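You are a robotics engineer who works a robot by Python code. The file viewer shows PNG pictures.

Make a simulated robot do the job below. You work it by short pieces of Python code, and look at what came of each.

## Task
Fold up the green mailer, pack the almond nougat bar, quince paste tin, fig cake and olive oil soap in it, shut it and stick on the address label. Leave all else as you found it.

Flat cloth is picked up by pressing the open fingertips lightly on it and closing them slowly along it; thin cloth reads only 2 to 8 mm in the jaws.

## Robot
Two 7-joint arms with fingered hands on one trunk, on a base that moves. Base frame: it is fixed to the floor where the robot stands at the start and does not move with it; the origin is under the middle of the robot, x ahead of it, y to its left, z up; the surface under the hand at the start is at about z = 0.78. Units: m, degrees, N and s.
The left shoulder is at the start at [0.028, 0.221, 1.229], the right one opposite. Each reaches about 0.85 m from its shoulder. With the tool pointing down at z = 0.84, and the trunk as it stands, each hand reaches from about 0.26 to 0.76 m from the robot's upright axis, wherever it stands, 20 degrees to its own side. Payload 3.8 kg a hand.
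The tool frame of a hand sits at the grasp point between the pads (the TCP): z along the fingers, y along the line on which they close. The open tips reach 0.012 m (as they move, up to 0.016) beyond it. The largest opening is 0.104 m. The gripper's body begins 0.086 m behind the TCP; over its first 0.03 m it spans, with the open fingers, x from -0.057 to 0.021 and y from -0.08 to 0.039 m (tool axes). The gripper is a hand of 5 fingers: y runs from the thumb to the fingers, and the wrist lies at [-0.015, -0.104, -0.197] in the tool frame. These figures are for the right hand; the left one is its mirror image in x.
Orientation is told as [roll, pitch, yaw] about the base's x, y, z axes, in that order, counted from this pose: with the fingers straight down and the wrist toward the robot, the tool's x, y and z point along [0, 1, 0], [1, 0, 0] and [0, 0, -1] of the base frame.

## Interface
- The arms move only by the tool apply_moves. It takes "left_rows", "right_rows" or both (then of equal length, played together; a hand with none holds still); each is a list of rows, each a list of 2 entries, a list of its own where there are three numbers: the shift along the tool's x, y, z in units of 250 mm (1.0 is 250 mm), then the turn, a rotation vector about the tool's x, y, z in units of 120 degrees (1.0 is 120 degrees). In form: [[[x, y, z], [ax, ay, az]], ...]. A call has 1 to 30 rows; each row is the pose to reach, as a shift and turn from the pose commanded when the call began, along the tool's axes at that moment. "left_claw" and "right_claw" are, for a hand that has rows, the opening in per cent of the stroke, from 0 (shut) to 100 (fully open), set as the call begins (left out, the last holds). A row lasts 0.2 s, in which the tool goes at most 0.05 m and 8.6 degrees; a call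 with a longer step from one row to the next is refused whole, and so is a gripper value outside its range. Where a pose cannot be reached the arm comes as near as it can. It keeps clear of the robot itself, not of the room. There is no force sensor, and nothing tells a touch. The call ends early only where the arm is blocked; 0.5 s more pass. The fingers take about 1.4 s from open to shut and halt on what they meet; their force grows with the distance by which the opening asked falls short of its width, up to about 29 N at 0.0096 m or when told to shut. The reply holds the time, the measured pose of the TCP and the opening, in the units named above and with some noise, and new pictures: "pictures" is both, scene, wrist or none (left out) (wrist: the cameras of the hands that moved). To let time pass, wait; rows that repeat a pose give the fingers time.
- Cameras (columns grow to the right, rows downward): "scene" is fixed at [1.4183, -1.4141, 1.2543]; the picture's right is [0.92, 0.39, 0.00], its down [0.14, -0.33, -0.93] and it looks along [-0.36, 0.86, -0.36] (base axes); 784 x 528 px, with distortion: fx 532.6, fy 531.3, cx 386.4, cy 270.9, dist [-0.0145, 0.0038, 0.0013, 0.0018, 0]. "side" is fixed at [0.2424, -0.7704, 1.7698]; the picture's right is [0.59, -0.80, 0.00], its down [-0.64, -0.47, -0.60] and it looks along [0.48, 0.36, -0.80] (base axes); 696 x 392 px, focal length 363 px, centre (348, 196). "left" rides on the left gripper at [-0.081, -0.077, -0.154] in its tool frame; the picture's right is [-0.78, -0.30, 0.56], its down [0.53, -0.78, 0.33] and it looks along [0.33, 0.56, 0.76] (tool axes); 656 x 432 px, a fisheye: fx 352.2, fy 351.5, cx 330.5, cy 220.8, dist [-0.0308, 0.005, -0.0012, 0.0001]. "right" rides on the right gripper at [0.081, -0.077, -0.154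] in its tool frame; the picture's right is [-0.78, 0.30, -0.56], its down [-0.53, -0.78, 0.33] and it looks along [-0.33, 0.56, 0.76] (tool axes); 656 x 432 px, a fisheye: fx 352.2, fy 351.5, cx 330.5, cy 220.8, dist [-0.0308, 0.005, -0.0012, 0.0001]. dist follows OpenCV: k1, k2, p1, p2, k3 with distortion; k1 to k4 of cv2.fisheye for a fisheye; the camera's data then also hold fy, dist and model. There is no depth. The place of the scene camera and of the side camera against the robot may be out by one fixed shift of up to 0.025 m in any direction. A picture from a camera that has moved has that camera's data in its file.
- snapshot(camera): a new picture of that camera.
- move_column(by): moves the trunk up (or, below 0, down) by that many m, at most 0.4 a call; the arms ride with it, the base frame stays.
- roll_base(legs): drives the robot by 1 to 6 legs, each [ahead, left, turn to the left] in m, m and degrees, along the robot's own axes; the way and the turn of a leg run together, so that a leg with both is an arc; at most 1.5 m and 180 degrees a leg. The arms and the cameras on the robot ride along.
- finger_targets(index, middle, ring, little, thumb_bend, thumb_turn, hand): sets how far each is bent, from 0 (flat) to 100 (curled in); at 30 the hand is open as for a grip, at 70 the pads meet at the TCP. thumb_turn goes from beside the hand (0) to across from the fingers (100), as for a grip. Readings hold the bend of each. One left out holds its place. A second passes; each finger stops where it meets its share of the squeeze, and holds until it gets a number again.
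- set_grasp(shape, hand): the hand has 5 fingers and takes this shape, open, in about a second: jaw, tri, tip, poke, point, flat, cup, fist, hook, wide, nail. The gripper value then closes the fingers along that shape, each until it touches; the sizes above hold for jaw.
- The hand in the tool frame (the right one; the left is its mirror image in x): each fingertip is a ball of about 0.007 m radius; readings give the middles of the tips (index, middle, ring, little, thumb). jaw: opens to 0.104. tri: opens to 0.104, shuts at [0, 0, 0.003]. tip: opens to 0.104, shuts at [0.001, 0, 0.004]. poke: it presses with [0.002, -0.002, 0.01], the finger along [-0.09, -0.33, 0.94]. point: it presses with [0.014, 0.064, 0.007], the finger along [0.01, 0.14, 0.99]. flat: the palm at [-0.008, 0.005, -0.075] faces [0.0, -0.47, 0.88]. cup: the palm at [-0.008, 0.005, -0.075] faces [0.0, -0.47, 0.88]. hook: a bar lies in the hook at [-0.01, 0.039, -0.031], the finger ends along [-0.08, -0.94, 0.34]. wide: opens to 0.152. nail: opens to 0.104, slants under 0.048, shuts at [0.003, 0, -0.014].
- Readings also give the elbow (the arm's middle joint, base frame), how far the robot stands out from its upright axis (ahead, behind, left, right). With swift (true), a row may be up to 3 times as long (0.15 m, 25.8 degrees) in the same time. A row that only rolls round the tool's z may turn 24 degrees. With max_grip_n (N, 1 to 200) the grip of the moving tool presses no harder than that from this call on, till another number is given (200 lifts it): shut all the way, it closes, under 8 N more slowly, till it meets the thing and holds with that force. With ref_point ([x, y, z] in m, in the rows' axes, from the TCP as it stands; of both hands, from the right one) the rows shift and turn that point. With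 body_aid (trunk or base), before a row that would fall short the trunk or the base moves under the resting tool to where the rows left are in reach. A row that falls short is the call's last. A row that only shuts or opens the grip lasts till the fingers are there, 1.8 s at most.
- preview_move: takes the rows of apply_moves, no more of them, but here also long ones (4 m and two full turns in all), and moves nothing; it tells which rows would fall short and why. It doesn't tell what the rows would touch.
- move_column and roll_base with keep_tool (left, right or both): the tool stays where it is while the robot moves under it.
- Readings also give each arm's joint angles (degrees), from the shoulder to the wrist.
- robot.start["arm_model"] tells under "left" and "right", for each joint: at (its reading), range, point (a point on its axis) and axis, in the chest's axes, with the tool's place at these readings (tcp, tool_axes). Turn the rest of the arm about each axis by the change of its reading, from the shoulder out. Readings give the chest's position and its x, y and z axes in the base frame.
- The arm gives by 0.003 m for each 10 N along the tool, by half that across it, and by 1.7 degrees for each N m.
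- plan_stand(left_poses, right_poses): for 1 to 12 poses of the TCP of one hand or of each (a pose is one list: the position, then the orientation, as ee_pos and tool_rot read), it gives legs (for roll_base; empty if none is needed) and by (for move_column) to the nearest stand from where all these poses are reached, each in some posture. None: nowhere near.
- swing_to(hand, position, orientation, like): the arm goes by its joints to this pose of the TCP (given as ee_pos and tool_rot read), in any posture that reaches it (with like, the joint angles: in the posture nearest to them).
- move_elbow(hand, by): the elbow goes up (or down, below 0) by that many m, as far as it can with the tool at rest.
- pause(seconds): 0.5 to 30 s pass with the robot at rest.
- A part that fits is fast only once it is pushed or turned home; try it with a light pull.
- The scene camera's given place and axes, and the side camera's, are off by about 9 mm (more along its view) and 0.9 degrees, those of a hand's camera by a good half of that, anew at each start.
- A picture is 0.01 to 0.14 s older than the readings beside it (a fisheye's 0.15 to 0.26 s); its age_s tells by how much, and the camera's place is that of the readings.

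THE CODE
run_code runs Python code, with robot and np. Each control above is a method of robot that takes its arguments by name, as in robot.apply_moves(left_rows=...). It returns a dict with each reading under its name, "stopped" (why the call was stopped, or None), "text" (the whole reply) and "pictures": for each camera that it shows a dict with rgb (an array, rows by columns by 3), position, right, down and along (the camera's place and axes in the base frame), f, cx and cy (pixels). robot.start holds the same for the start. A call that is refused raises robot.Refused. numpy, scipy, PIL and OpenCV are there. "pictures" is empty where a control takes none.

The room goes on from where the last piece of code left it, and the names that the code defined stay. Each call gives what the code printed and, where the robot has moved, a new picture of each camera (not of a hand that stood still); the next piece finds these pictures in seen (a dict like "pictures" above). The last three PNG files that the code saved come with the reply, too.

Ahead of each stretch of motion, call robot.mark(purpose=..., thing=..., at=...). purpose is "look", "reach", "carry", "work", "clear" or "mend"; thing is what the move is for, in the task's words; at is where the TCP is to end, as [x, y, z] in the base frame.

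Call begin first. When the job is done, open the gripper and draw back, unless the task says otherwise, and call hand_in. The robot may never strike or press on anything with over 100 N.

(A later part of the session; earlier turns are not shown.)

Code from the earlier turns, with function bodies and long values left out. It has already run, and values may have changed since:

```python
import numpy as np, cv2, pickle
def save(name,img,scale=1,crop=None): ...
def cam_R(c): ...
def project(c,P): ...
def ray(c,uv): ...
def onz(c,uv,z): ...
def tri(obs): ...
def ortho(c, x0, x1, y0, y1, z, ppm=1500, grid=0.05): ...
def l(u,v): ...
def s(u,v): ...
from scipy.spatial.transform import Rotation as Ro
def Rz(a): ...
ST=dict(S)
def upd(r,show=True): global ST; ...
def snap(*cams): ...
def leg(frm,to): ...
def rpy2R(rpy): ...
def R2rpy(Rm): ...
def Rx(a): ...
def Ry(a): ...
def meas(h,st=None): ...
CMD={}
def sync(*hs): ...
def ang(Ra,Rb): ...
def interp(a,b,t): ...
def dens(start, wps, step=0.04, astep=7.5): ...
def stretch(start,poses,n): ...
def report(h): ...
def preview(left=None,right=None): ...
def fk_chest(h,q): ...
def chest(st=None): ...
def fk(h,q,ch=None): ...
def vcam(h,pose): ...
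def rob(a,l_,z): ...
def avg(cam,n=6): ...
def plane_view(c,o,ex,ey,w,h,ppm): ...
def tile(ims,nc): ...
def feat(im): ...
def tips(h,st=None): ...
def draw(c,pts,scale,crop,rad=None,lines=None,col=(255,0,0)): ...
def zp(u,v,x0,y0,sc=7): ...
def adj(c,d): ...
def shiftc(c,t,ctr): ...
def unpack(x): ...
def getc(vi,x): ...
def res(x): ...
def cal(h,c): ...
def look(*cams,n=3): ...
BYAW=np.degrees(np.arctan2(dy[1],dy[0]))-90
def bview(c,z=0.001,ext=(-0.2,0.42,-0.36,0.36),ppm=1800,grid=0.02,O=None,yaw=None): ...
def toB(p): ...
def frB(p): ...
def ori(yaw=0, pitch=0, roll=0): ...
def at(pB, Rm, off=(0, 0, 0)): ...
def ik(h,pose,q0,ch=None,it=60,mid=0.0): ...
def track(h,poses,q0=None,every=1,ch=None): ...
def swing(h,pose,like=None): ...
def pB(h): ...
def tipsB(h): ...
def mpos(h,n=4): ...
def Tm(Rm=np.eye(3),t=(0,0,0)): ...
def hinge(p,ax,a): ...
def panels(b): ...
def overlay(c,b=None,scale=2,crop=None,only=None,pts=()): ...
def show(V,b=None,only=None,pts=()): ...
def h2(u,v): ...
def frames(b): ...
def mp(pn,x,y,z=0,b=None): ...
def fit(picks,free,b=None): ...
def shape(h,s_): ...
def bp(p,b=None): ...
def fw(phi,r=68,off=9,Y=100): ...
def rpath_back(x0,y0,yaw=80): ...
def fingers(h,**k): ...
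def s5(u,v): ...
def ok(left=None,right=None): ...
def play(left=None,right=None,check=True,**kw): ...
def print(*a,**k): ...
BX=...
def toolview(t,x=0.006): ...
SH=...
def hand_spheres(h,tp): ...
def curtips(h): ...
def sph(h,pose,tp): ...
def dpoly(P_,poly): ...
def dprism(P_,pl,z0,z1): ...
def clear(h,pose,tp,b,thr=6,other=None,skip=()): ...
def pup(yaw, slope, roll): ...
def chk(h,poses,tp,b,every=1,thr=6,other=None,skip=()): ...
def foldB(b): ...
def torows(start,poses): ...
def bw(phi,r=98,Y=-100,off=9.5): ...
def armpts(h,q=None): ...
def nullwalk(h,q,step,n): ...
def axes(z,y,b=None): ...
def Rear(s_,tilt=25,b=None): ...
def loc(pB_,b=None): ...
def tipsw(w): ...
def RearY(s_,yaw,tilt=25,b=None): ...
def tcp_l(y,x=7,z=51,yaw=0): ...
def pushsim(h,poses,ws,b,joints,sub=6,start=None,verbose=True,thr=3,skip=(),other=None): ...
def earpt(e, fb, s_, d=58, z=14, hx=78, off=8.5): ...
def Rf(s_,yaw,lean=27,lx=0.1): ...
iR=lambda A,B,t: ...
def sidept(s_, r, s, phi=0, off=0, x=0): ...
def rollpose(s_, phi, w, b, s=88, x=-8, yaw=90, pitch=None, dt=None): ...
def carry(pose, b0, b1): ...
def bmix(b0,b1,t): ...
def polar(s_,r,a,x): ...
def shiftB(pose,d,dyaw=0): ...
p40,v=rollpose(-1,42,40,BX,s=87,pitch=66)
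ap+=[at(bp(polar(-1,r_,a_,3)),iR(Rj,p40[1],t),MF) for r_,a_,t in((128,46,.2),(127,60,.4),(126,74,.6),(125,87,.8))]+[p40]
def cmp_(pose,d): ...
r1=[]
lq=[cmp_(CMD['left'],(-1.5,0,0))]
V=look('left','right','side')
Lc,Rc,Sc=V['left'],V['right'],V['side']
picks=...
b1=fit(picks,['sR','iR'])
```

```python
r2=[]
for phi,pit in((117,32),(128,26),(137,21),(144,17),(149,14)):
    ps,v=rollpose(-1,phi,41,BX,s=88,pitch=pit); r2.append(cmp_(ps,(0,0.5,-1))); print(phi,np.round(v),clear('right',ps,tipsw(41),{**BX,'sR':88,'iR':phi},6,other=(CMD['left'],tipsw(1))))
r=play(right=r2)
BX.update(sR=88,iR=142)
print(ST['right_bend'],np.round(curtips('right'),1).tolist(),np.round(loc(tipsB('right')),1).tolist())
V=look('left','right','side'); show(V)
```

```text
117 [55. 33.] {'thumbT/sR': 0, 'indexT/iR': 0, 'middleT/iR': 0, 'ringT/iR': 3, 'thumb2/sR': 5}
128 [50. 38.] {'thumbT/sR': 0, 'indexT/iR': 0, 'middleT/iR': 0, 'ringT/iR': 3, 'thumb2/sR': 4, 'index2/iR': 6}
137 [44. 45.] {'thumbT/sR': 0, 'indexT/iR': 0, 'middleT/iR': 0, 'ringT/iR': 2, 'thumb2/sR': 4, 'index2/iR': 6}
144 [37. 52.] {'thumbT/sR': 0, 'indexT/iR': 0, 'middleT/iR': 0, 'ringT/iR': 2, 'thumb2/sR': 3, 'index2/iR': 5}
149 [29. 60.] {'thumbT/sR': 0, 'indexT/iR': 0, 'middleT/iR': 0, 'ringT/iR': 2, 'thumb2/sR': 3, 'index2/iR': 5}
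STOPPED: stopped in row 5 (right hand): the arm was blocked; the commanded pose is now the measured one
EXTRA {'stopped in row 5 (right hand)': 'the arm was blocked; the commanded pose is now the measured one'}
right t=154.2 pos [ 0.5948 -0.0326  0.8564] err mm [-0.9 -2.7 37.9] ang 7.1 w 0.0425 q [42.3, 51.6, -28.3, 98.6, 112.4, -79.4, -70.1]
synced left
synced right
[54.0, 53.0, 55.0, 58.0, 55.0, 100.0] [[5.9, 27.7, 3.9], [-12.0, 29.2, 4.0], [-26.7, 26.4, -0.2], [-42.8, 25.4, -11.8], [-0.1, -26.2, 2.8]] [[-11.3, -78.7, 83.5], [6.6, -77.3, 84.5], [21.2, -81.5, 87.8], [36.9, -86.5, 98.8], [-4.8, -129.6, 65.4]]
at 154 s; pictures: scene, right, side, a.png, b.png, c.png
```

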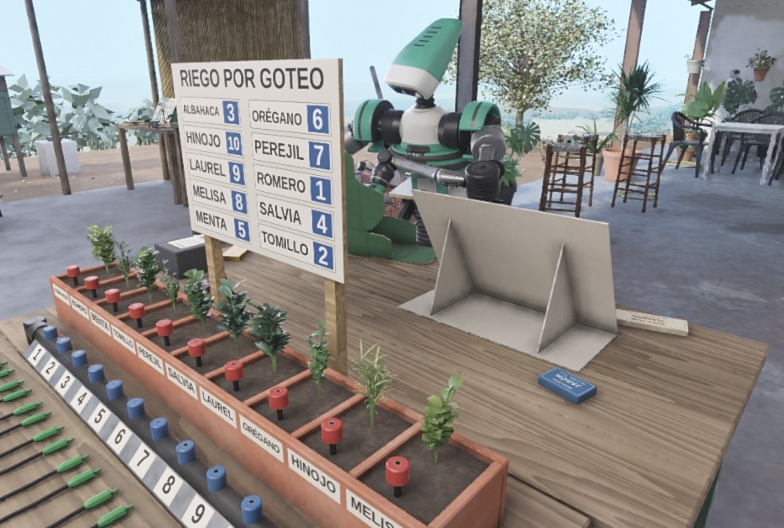

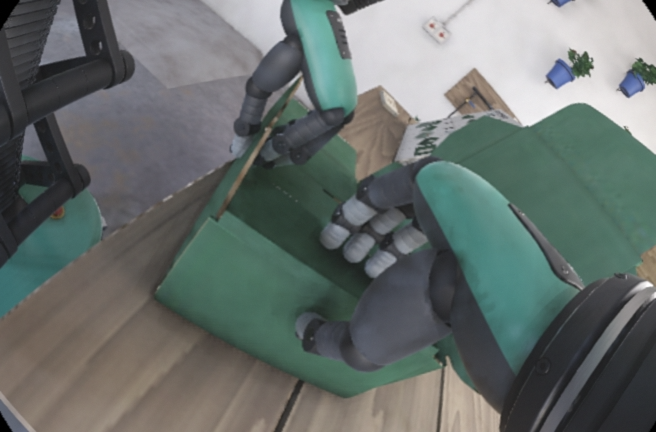

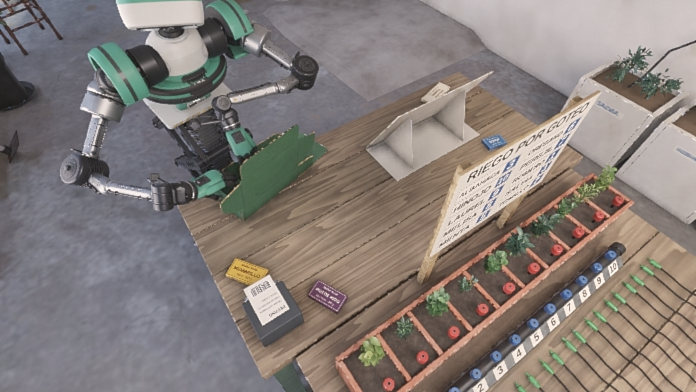

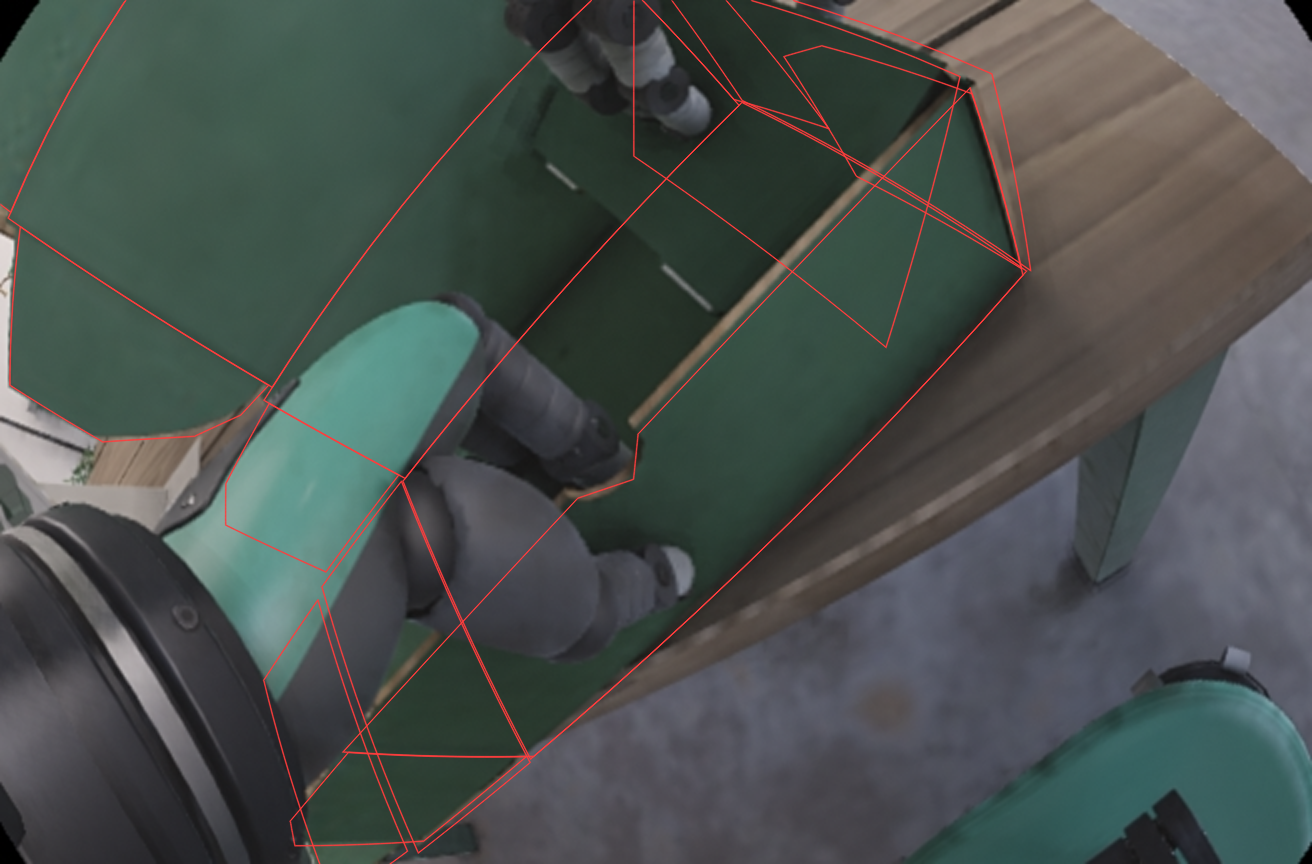

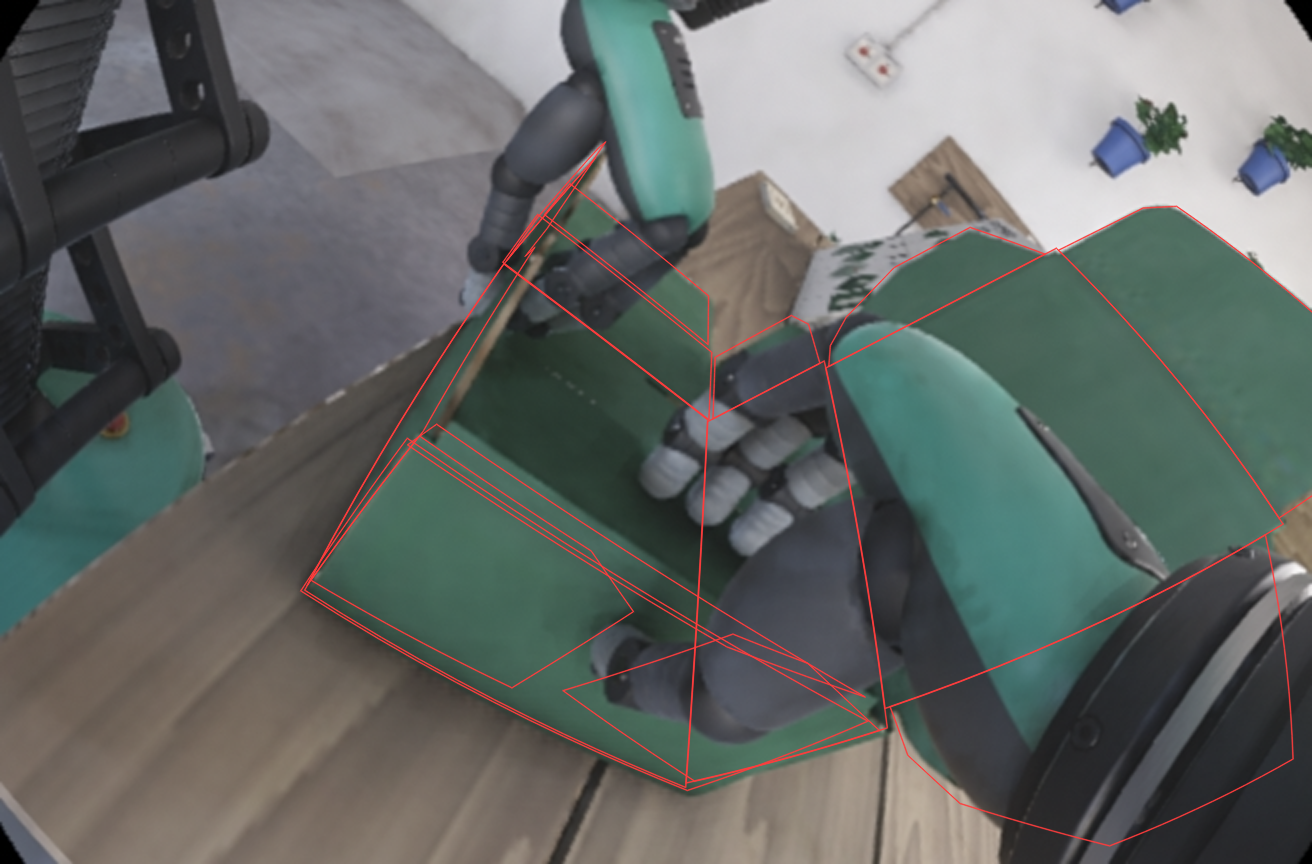

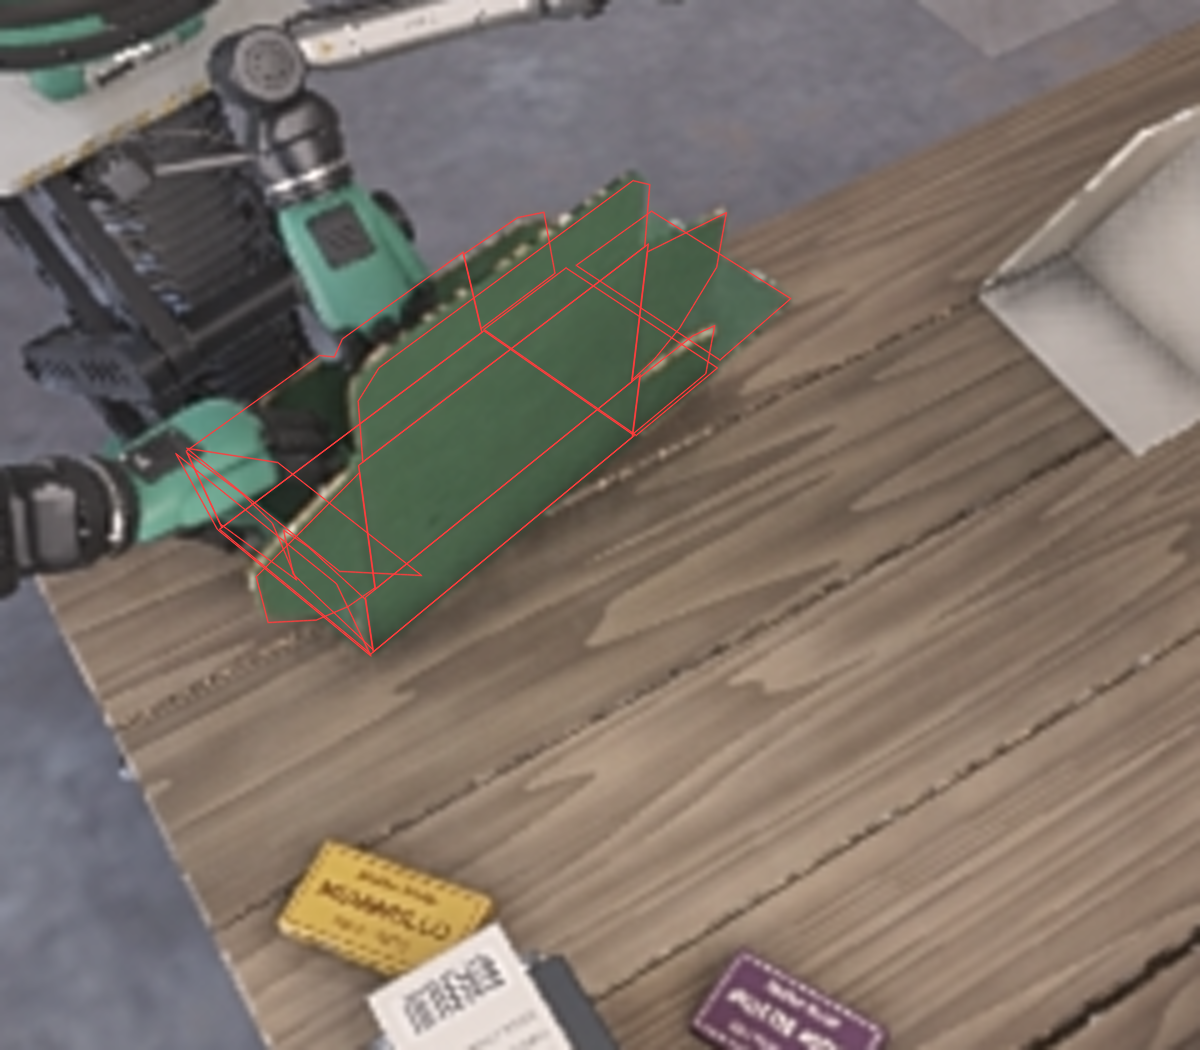

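```python
Lc,Rc,Sc=V['left'],V['right'],V['side']
picks=[(Lc,h2(532,148),'iR',(74,-296)),(Lc,h2(688,288),'iR',(-42.5,-297)),(Lc,h2(562,177),'iR',(42.5,-297)),(Lc,h2(978,82),'sR',(-80,-208)),(Lc,h2(1022,272),'sR',(-80,-123)),(Lc,h2(12,222),'tuck',(317,109)),
(Rc,h2(689,793),'sR',(80,-123)),(Rc,h2(310,592),'sR',(-80,-123)),(Rc,h2(415,440),'sR',(-80,-208)),(Rc,h2(575,386),'iR',(-42.5,-297)),
(Sc,s5(792,298),'iL',(74,296)),(Sc,s5(725,211),'dL',(284,186)),(Sc,s5(250,572),'dR',(284,-186)),(Sc,s5(373,652),'base',(79,-122))]
b1=fit(picks,['x','y','yaw','Bk','sR','iR'],{**BX,'iR':112})
BX.update(b1); show(V)
print(np.round(loc(tipsB('right')),1).tolist()); print(clear('right',meas('right'),curtips('right'),BX,6))
print(r['text'][:300]); print(np.round(loc(pB('left')),1))
```

```text
{'x': -63.6, 'y': -53.8, 'yaw': 4.6, 'Bk': 77.7, 'sR': 88.5, 'iR': 109.5} res [-1.  -1.   0.1  0.7 -0.7 -0.8  0.4 -3.1  0.3 -1.  -2.8 -3.9  1.  -1.9 -1.1 -0.9  1.5 -1.7 -4.2  0.7  0.5  0.3  0.1 -0.3  0.7  0.   0.1  0.4]
[[-13.6, -80.1, 83.5], [4.3, -78.6, 84.5], [18.9, -82.7, 87.8], [34.7, -87.7, 98.8], [-6.8, -130.9, 65.4]]
{'indexT/iR': -4, 'thumbT/sR': -2, 'middleT/iR': -2, 'ringT/iR': 0, 'thumb2/sR': 1, 'index2/iR': 4}
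time_s: 154.2
left_ee_pos: [0.7223, 0.0308, 0.8206]
left_tool_rot: [-0.2, 1.9, -107.8]
left_grip_width: 0.0001
left_shape: wide
left_bend: [68.0, 71.0, 72.0, 72.0, 70.0, 100.0]
left_fingertips: [[-0.006, 0.0046, 0.0045], [0.0105, 0.002, 0.0045], [0.0269, -0.0025, -0.0013], [0.0419, 0.0016, -0.0124],
[-78.2  16.2  41.6]
at 154 s; pictures: a.png, b.png, c.png
```

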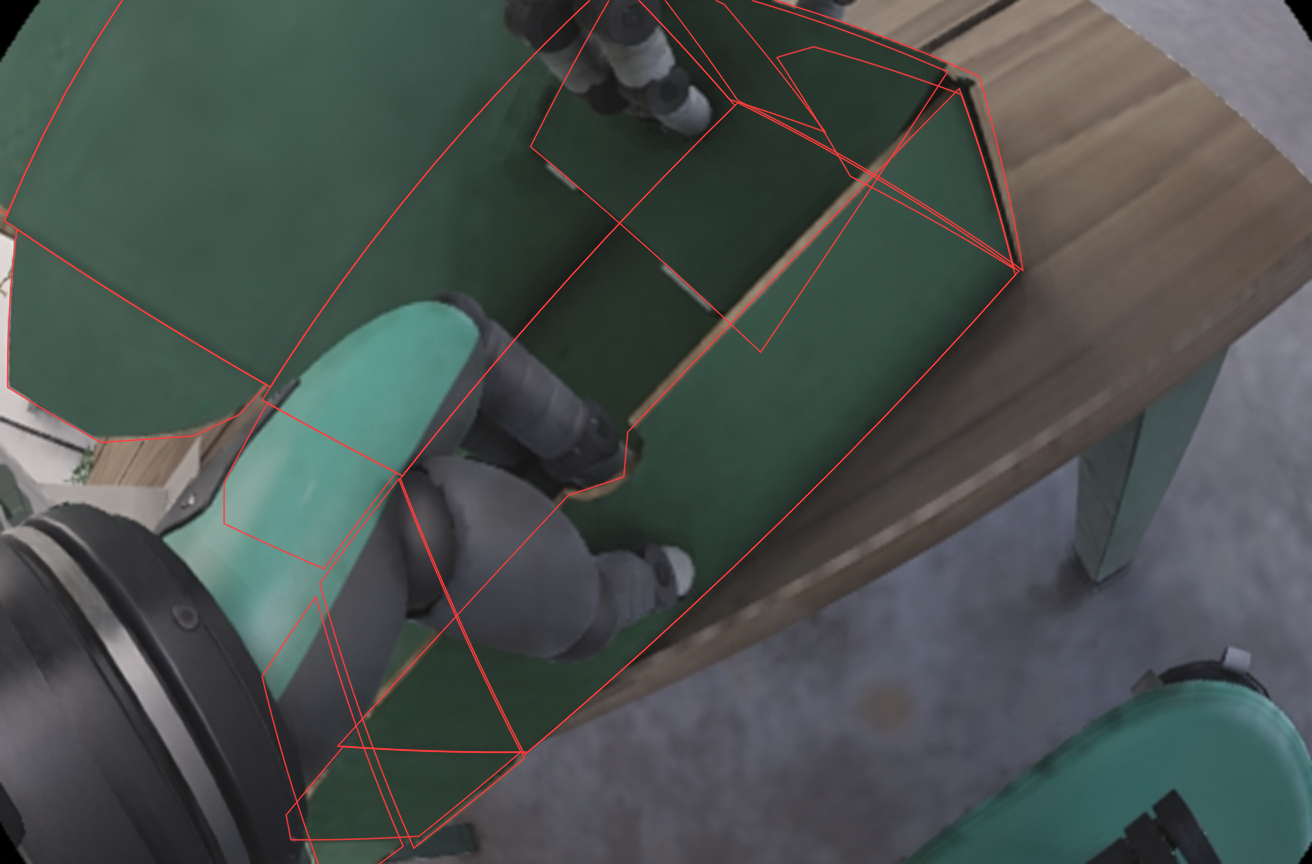

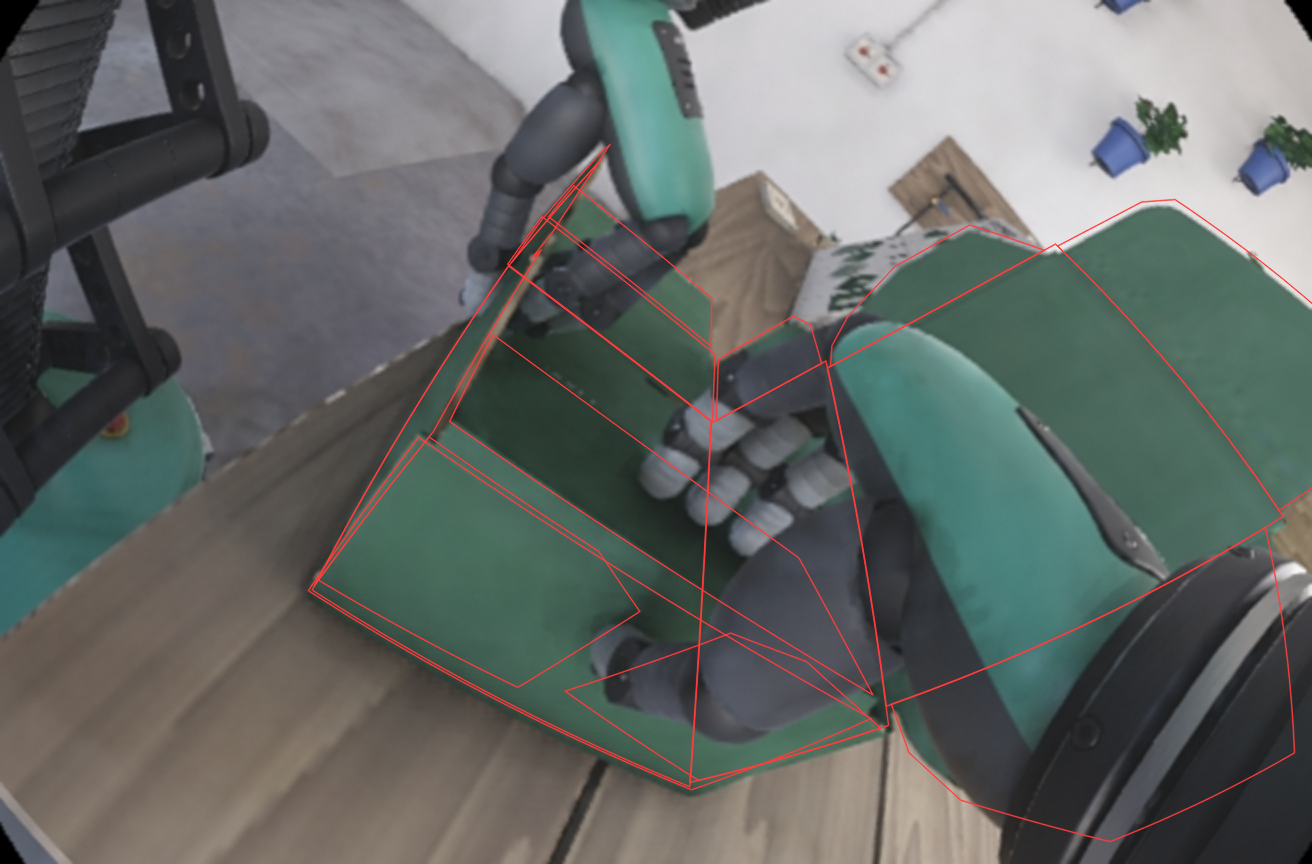

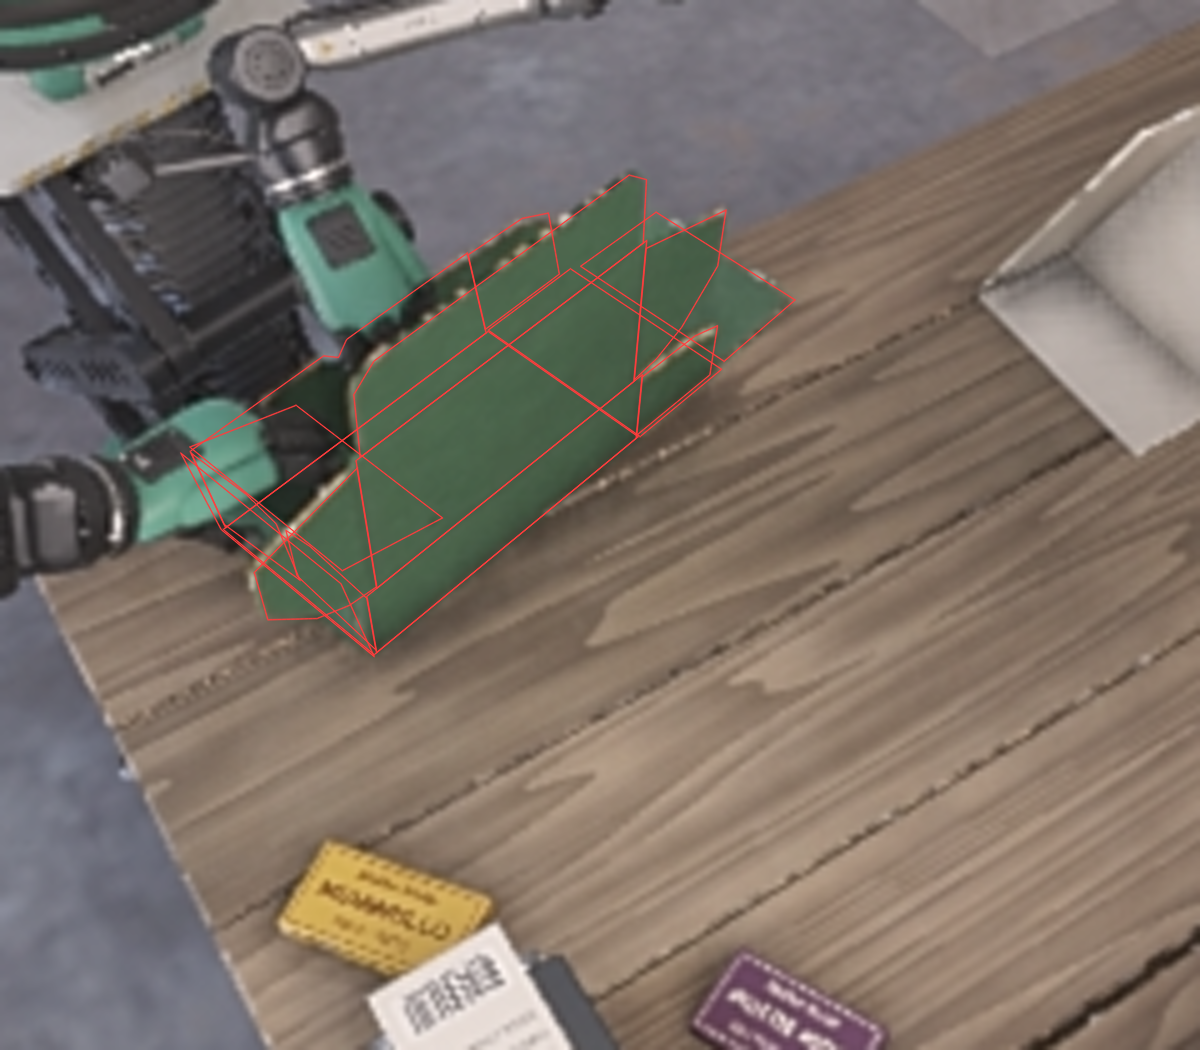

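```python
V=look('left','right',n=6); Lc,Rc=V['left'],V['right']
def boost(im,g=0.6): return (255*(im/255.)**g).astype(np.uint8)
save('a.png',boost(draw(Lc,[],5,(240,0,530,190))))
save('b.png',boost(draw(Rc,[],8,(400,300,500,400))))
save('c.png',boost(draw(Rc,[],6,(180,140,400,360))))
```

```text
at 154 s; pictures: a.png, b.png, c.png
```

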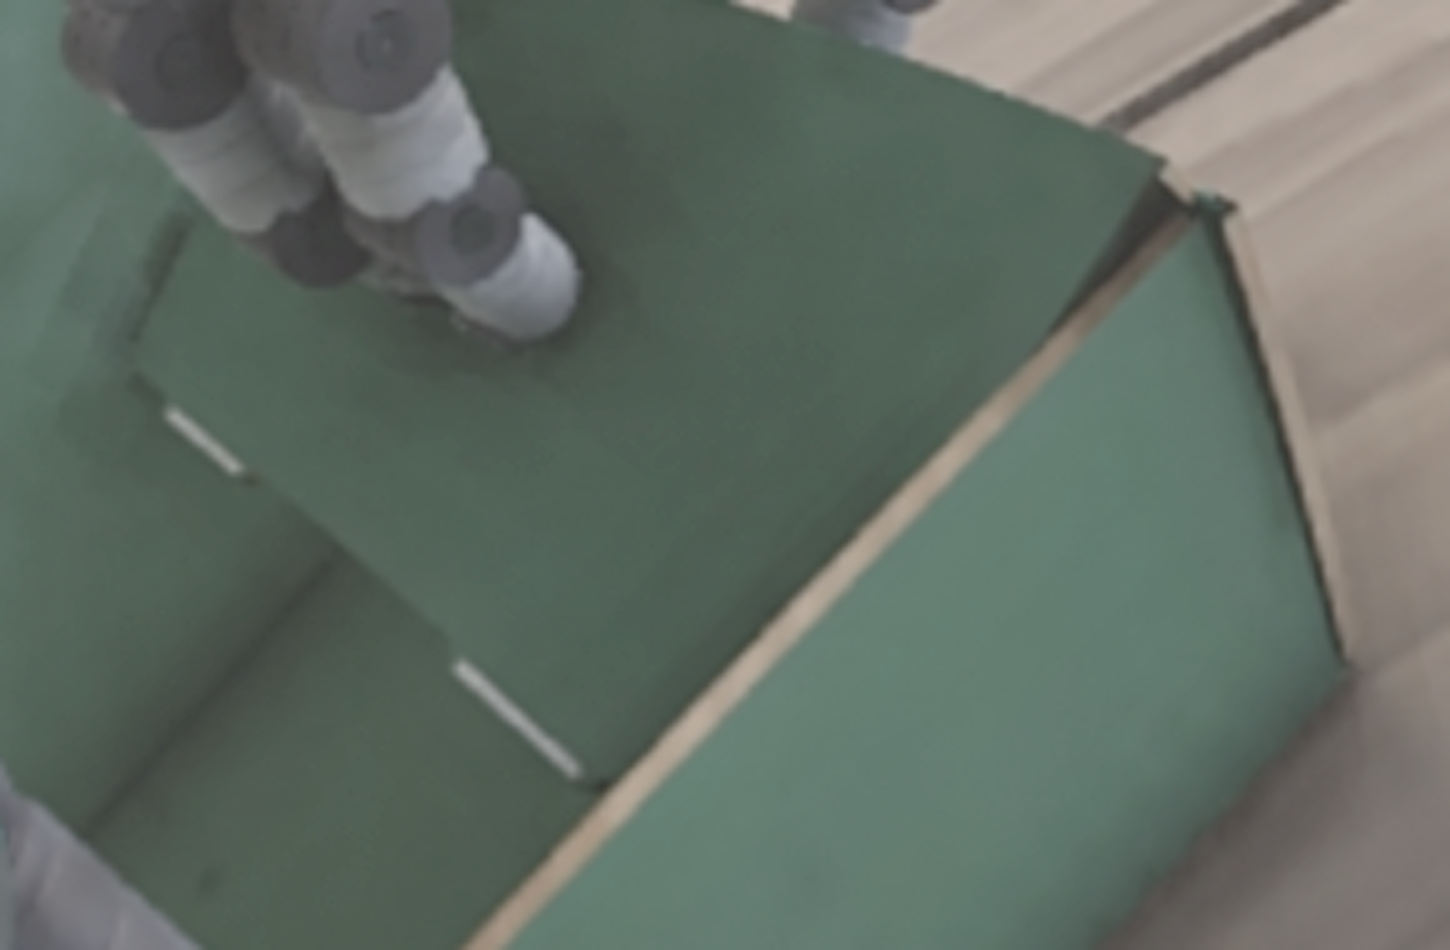

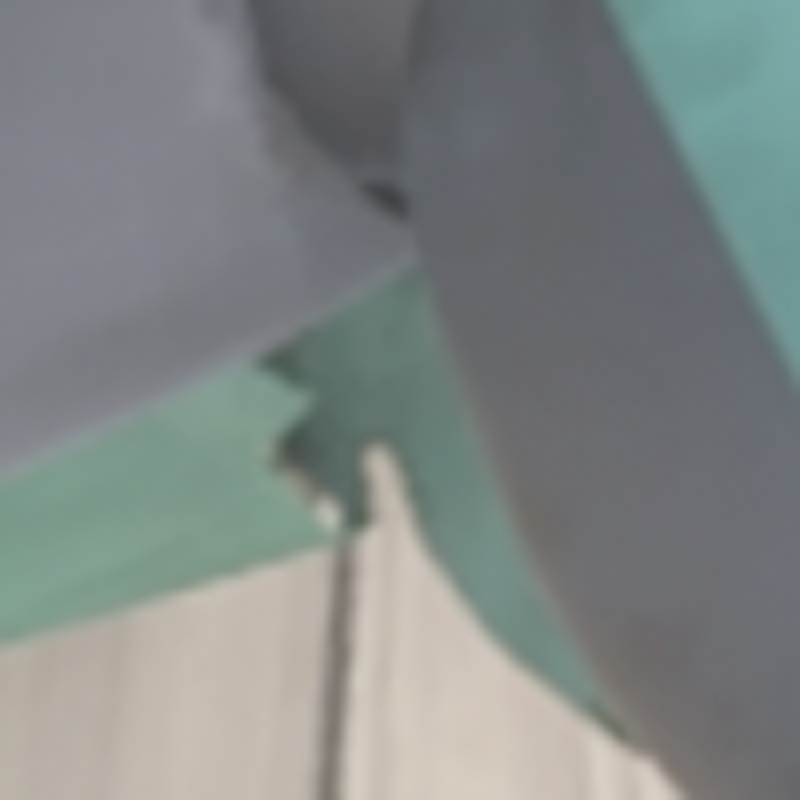

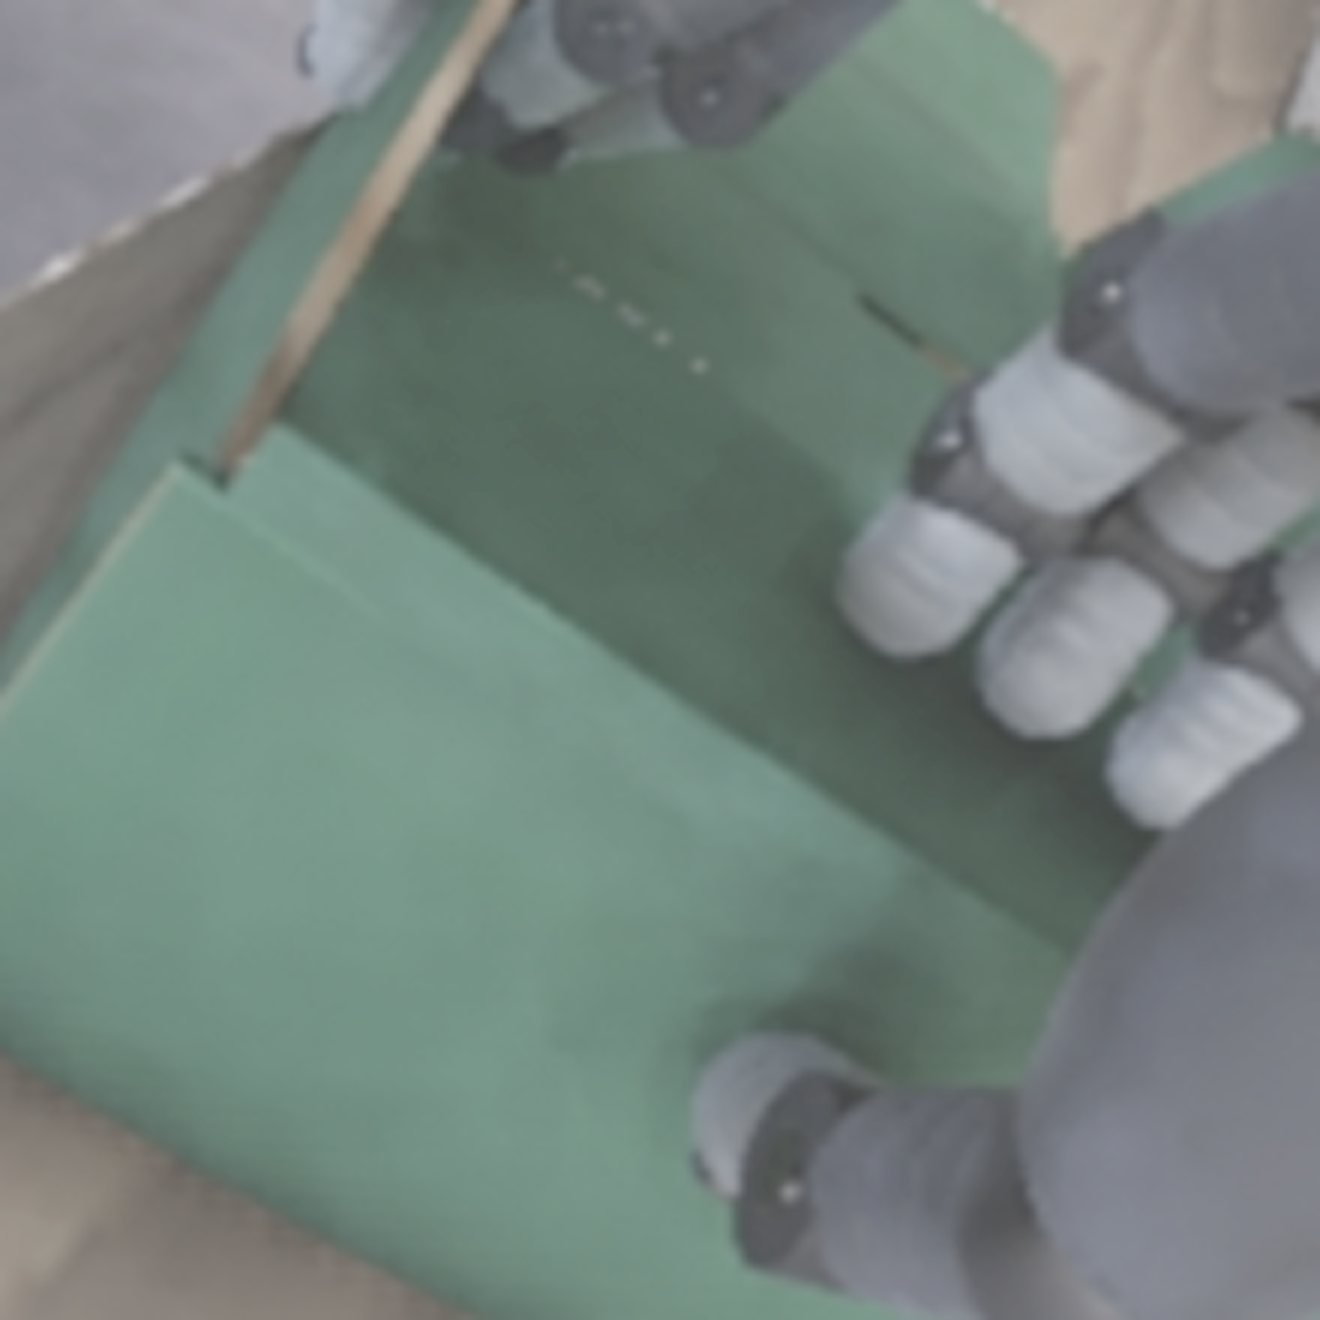

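```python
def T3(*obs):
    A=np.zeros((3,3)); bb=np.zeros(3); rs=[]
    for c,uv in obs:
        d=ray(c,uv); d=d[1] if isinstance(d,tuple) else d; d=d/np.linalg.norm(d); M=np.eye(3)-np.outer(d,d); A+=M; bb+=M@c['position']; rs.append((M,c['position']))
    p=np.linalg.solve(A,bb); return toB(p)*1000,[round(1000*np.linalg.norm(M@(p-o)),1) for M,o in rs]
for nm,a,b in(('2nd crease front',(473-.4,31.6-.4),(226.2-.4,210.8-.4)),('outer wall top front',(487.6-.4,41.4-.4),(209.7-.4,217.2-.4)),('ridge start',(479-.4,39.5-.4),(218-.4,221.7-.4))):
    p,e=T3((Lc,a),(Rc,b)); print(nm,np.round(loc(p),1),e)
def onX(c,uv,X):
    d=ray(c,uv); o=loc(toB(c['position'])*1000); p=loc(toB(c['position']+d)*1000)-o; return o+p*(X-o[0])/p[0]
for uv in((226.2,210.8),(218,221.7)): print(np.round(onX(Rc,uv,-73),1))
for uv in((439,350),(434,357)): print(np.round(onX(Rc,uv,73),1))
print(np.round(onX(Rc,(442.5,367),79),1),np.round(onX(Rc,(209.7,217.2),-79),1))
```

```text
2nd crease front [ -75.4 -120.7   92.6] [np.float64(0.2), np.float64(0.2)]
outer wall top front [ -79.9 -123.5   86.2] [np.float64(0.0), np.float64(0.0)]
ridge start [ -75.5 -122.5   86. ] [np.float64(0.1), np.float64(0.1)]
[ -73.  -102.6   76.8]
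[ -73.  -104.3   68.7]
[  73.  -125.1   95. ]
[  73.  -128.3   90.8]
[  79.  -134.2   92.4] [ -79.  -115.5   78.6]
at 154 s; pictures: none, as the robot has not moved
```

```python
BX.update(x=-64.5,y=-54.2,yaw=4.7)
def rotl(Rm,axis,deg,b=None):
    b=b or BX; a=Rz(BYAW)@Rz(b['yaw'])@np.array(axis,float); return Ro.from_rotvec(a*np.radians(deg)).as_matrix()@Rm
Re=rotl(Rear(1,40),(0,1,0),8)
xe=79+56*np.tan(np.radians(12.3))+1
ge=at(bp((xe+2,146,58)),Re)
pre=(ge[0]-Re[:,2]*0.062,Re)
L0=CMD['left']
up=(L0[0]+[0,0,0.058],L0[1])
mid=at(bp((-25,120,122)),iR(L0[1],Re,0.55))
mid2=at(bp((55,205,108)),iR(L0[1],Re,0.95))
l1=dens(L0,[(L0[0]+[0,0,0.004],L0[1]),(L0[0]+[0,0,0.022],L0[1]),up,mid,mid2,pre,ge],0.045,8)
print(len(l1))
chk('left',l1,tipsw(60),BX,thr=8,other=(CMD['right'],tipsw(41)))
print(clear('left',ge,tipsw(3),BX,15,skip=('eBL',)))
track('left',l1,every=3)
```

```text
14
{'indexT/Bk': 12}
0 [ 78  24 -86 126  34 -96  86] err 0.0001 elbow [-208.  315.  213.] wrist [-237.  -12.  246.]
3 [ 79  33 -75 132  42 -95  85] err 0.0001 elbow [-220.  356.  230.] wrist [-224.   35.  302.]
6 [ 68  62 -61 138  53 -66  83] err 0.0001 elbow [-323.  467.  244.] wrist [-191.  170.  296.]
9 [ 58  77 -58 121  80 -34  64] err 0.0000 elbow [-387.  501.  271.] wrist [-125.  303.  242.]
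12 [ 59  64 -60 110  75 -34  65] err 0.0000 elbow [-344.  474.  231.] wrist [-82. 276. 206.]
13 [ 58  60 -62 110  67 -33  71] err 0.0000 elbow [-334.  463.  217.] wrist [-83. 252. 187.]
at 154 s; pictures: none, as the robot has not moved
```

```python
robot.mark(purpose='mend',thing='green mailer (hold back wall upright)',at=ge[0].tolist())
r=play(left=l1,lc=40)
V=look('left','right','side'); show(V)
print(np.round(loc(tipsB('left')),1).tolist(),np.round(loc(tipsB('right')),1).tolist())
```

```text
left t=157.5 pos [ 0.8402 -0.1464  0.8373] err mm [-1.5  1.3  0.3] ang 0.2 w 0.0621 q [58.5, 60.6, -63.1, 109.8, 67.2, -32.4, 71.0]
[[130.0, 137.3, 55.7], [129.3, 148.2, 43.0], [128.1, 161.4, 32.9], [128.8, 181.9, 27.9], [53.7, 142.5, 61.8]] [[-12.6, -79.7, 82.7], [3.9, -78.0, 84.7], [20.0, -83.1, 86.9], [35.7, -87.2, 98.1], [-7.2, -130.7, 66.4]]
at 157 s; pictures: scene, left, side, a.png, b.png, c.png
```

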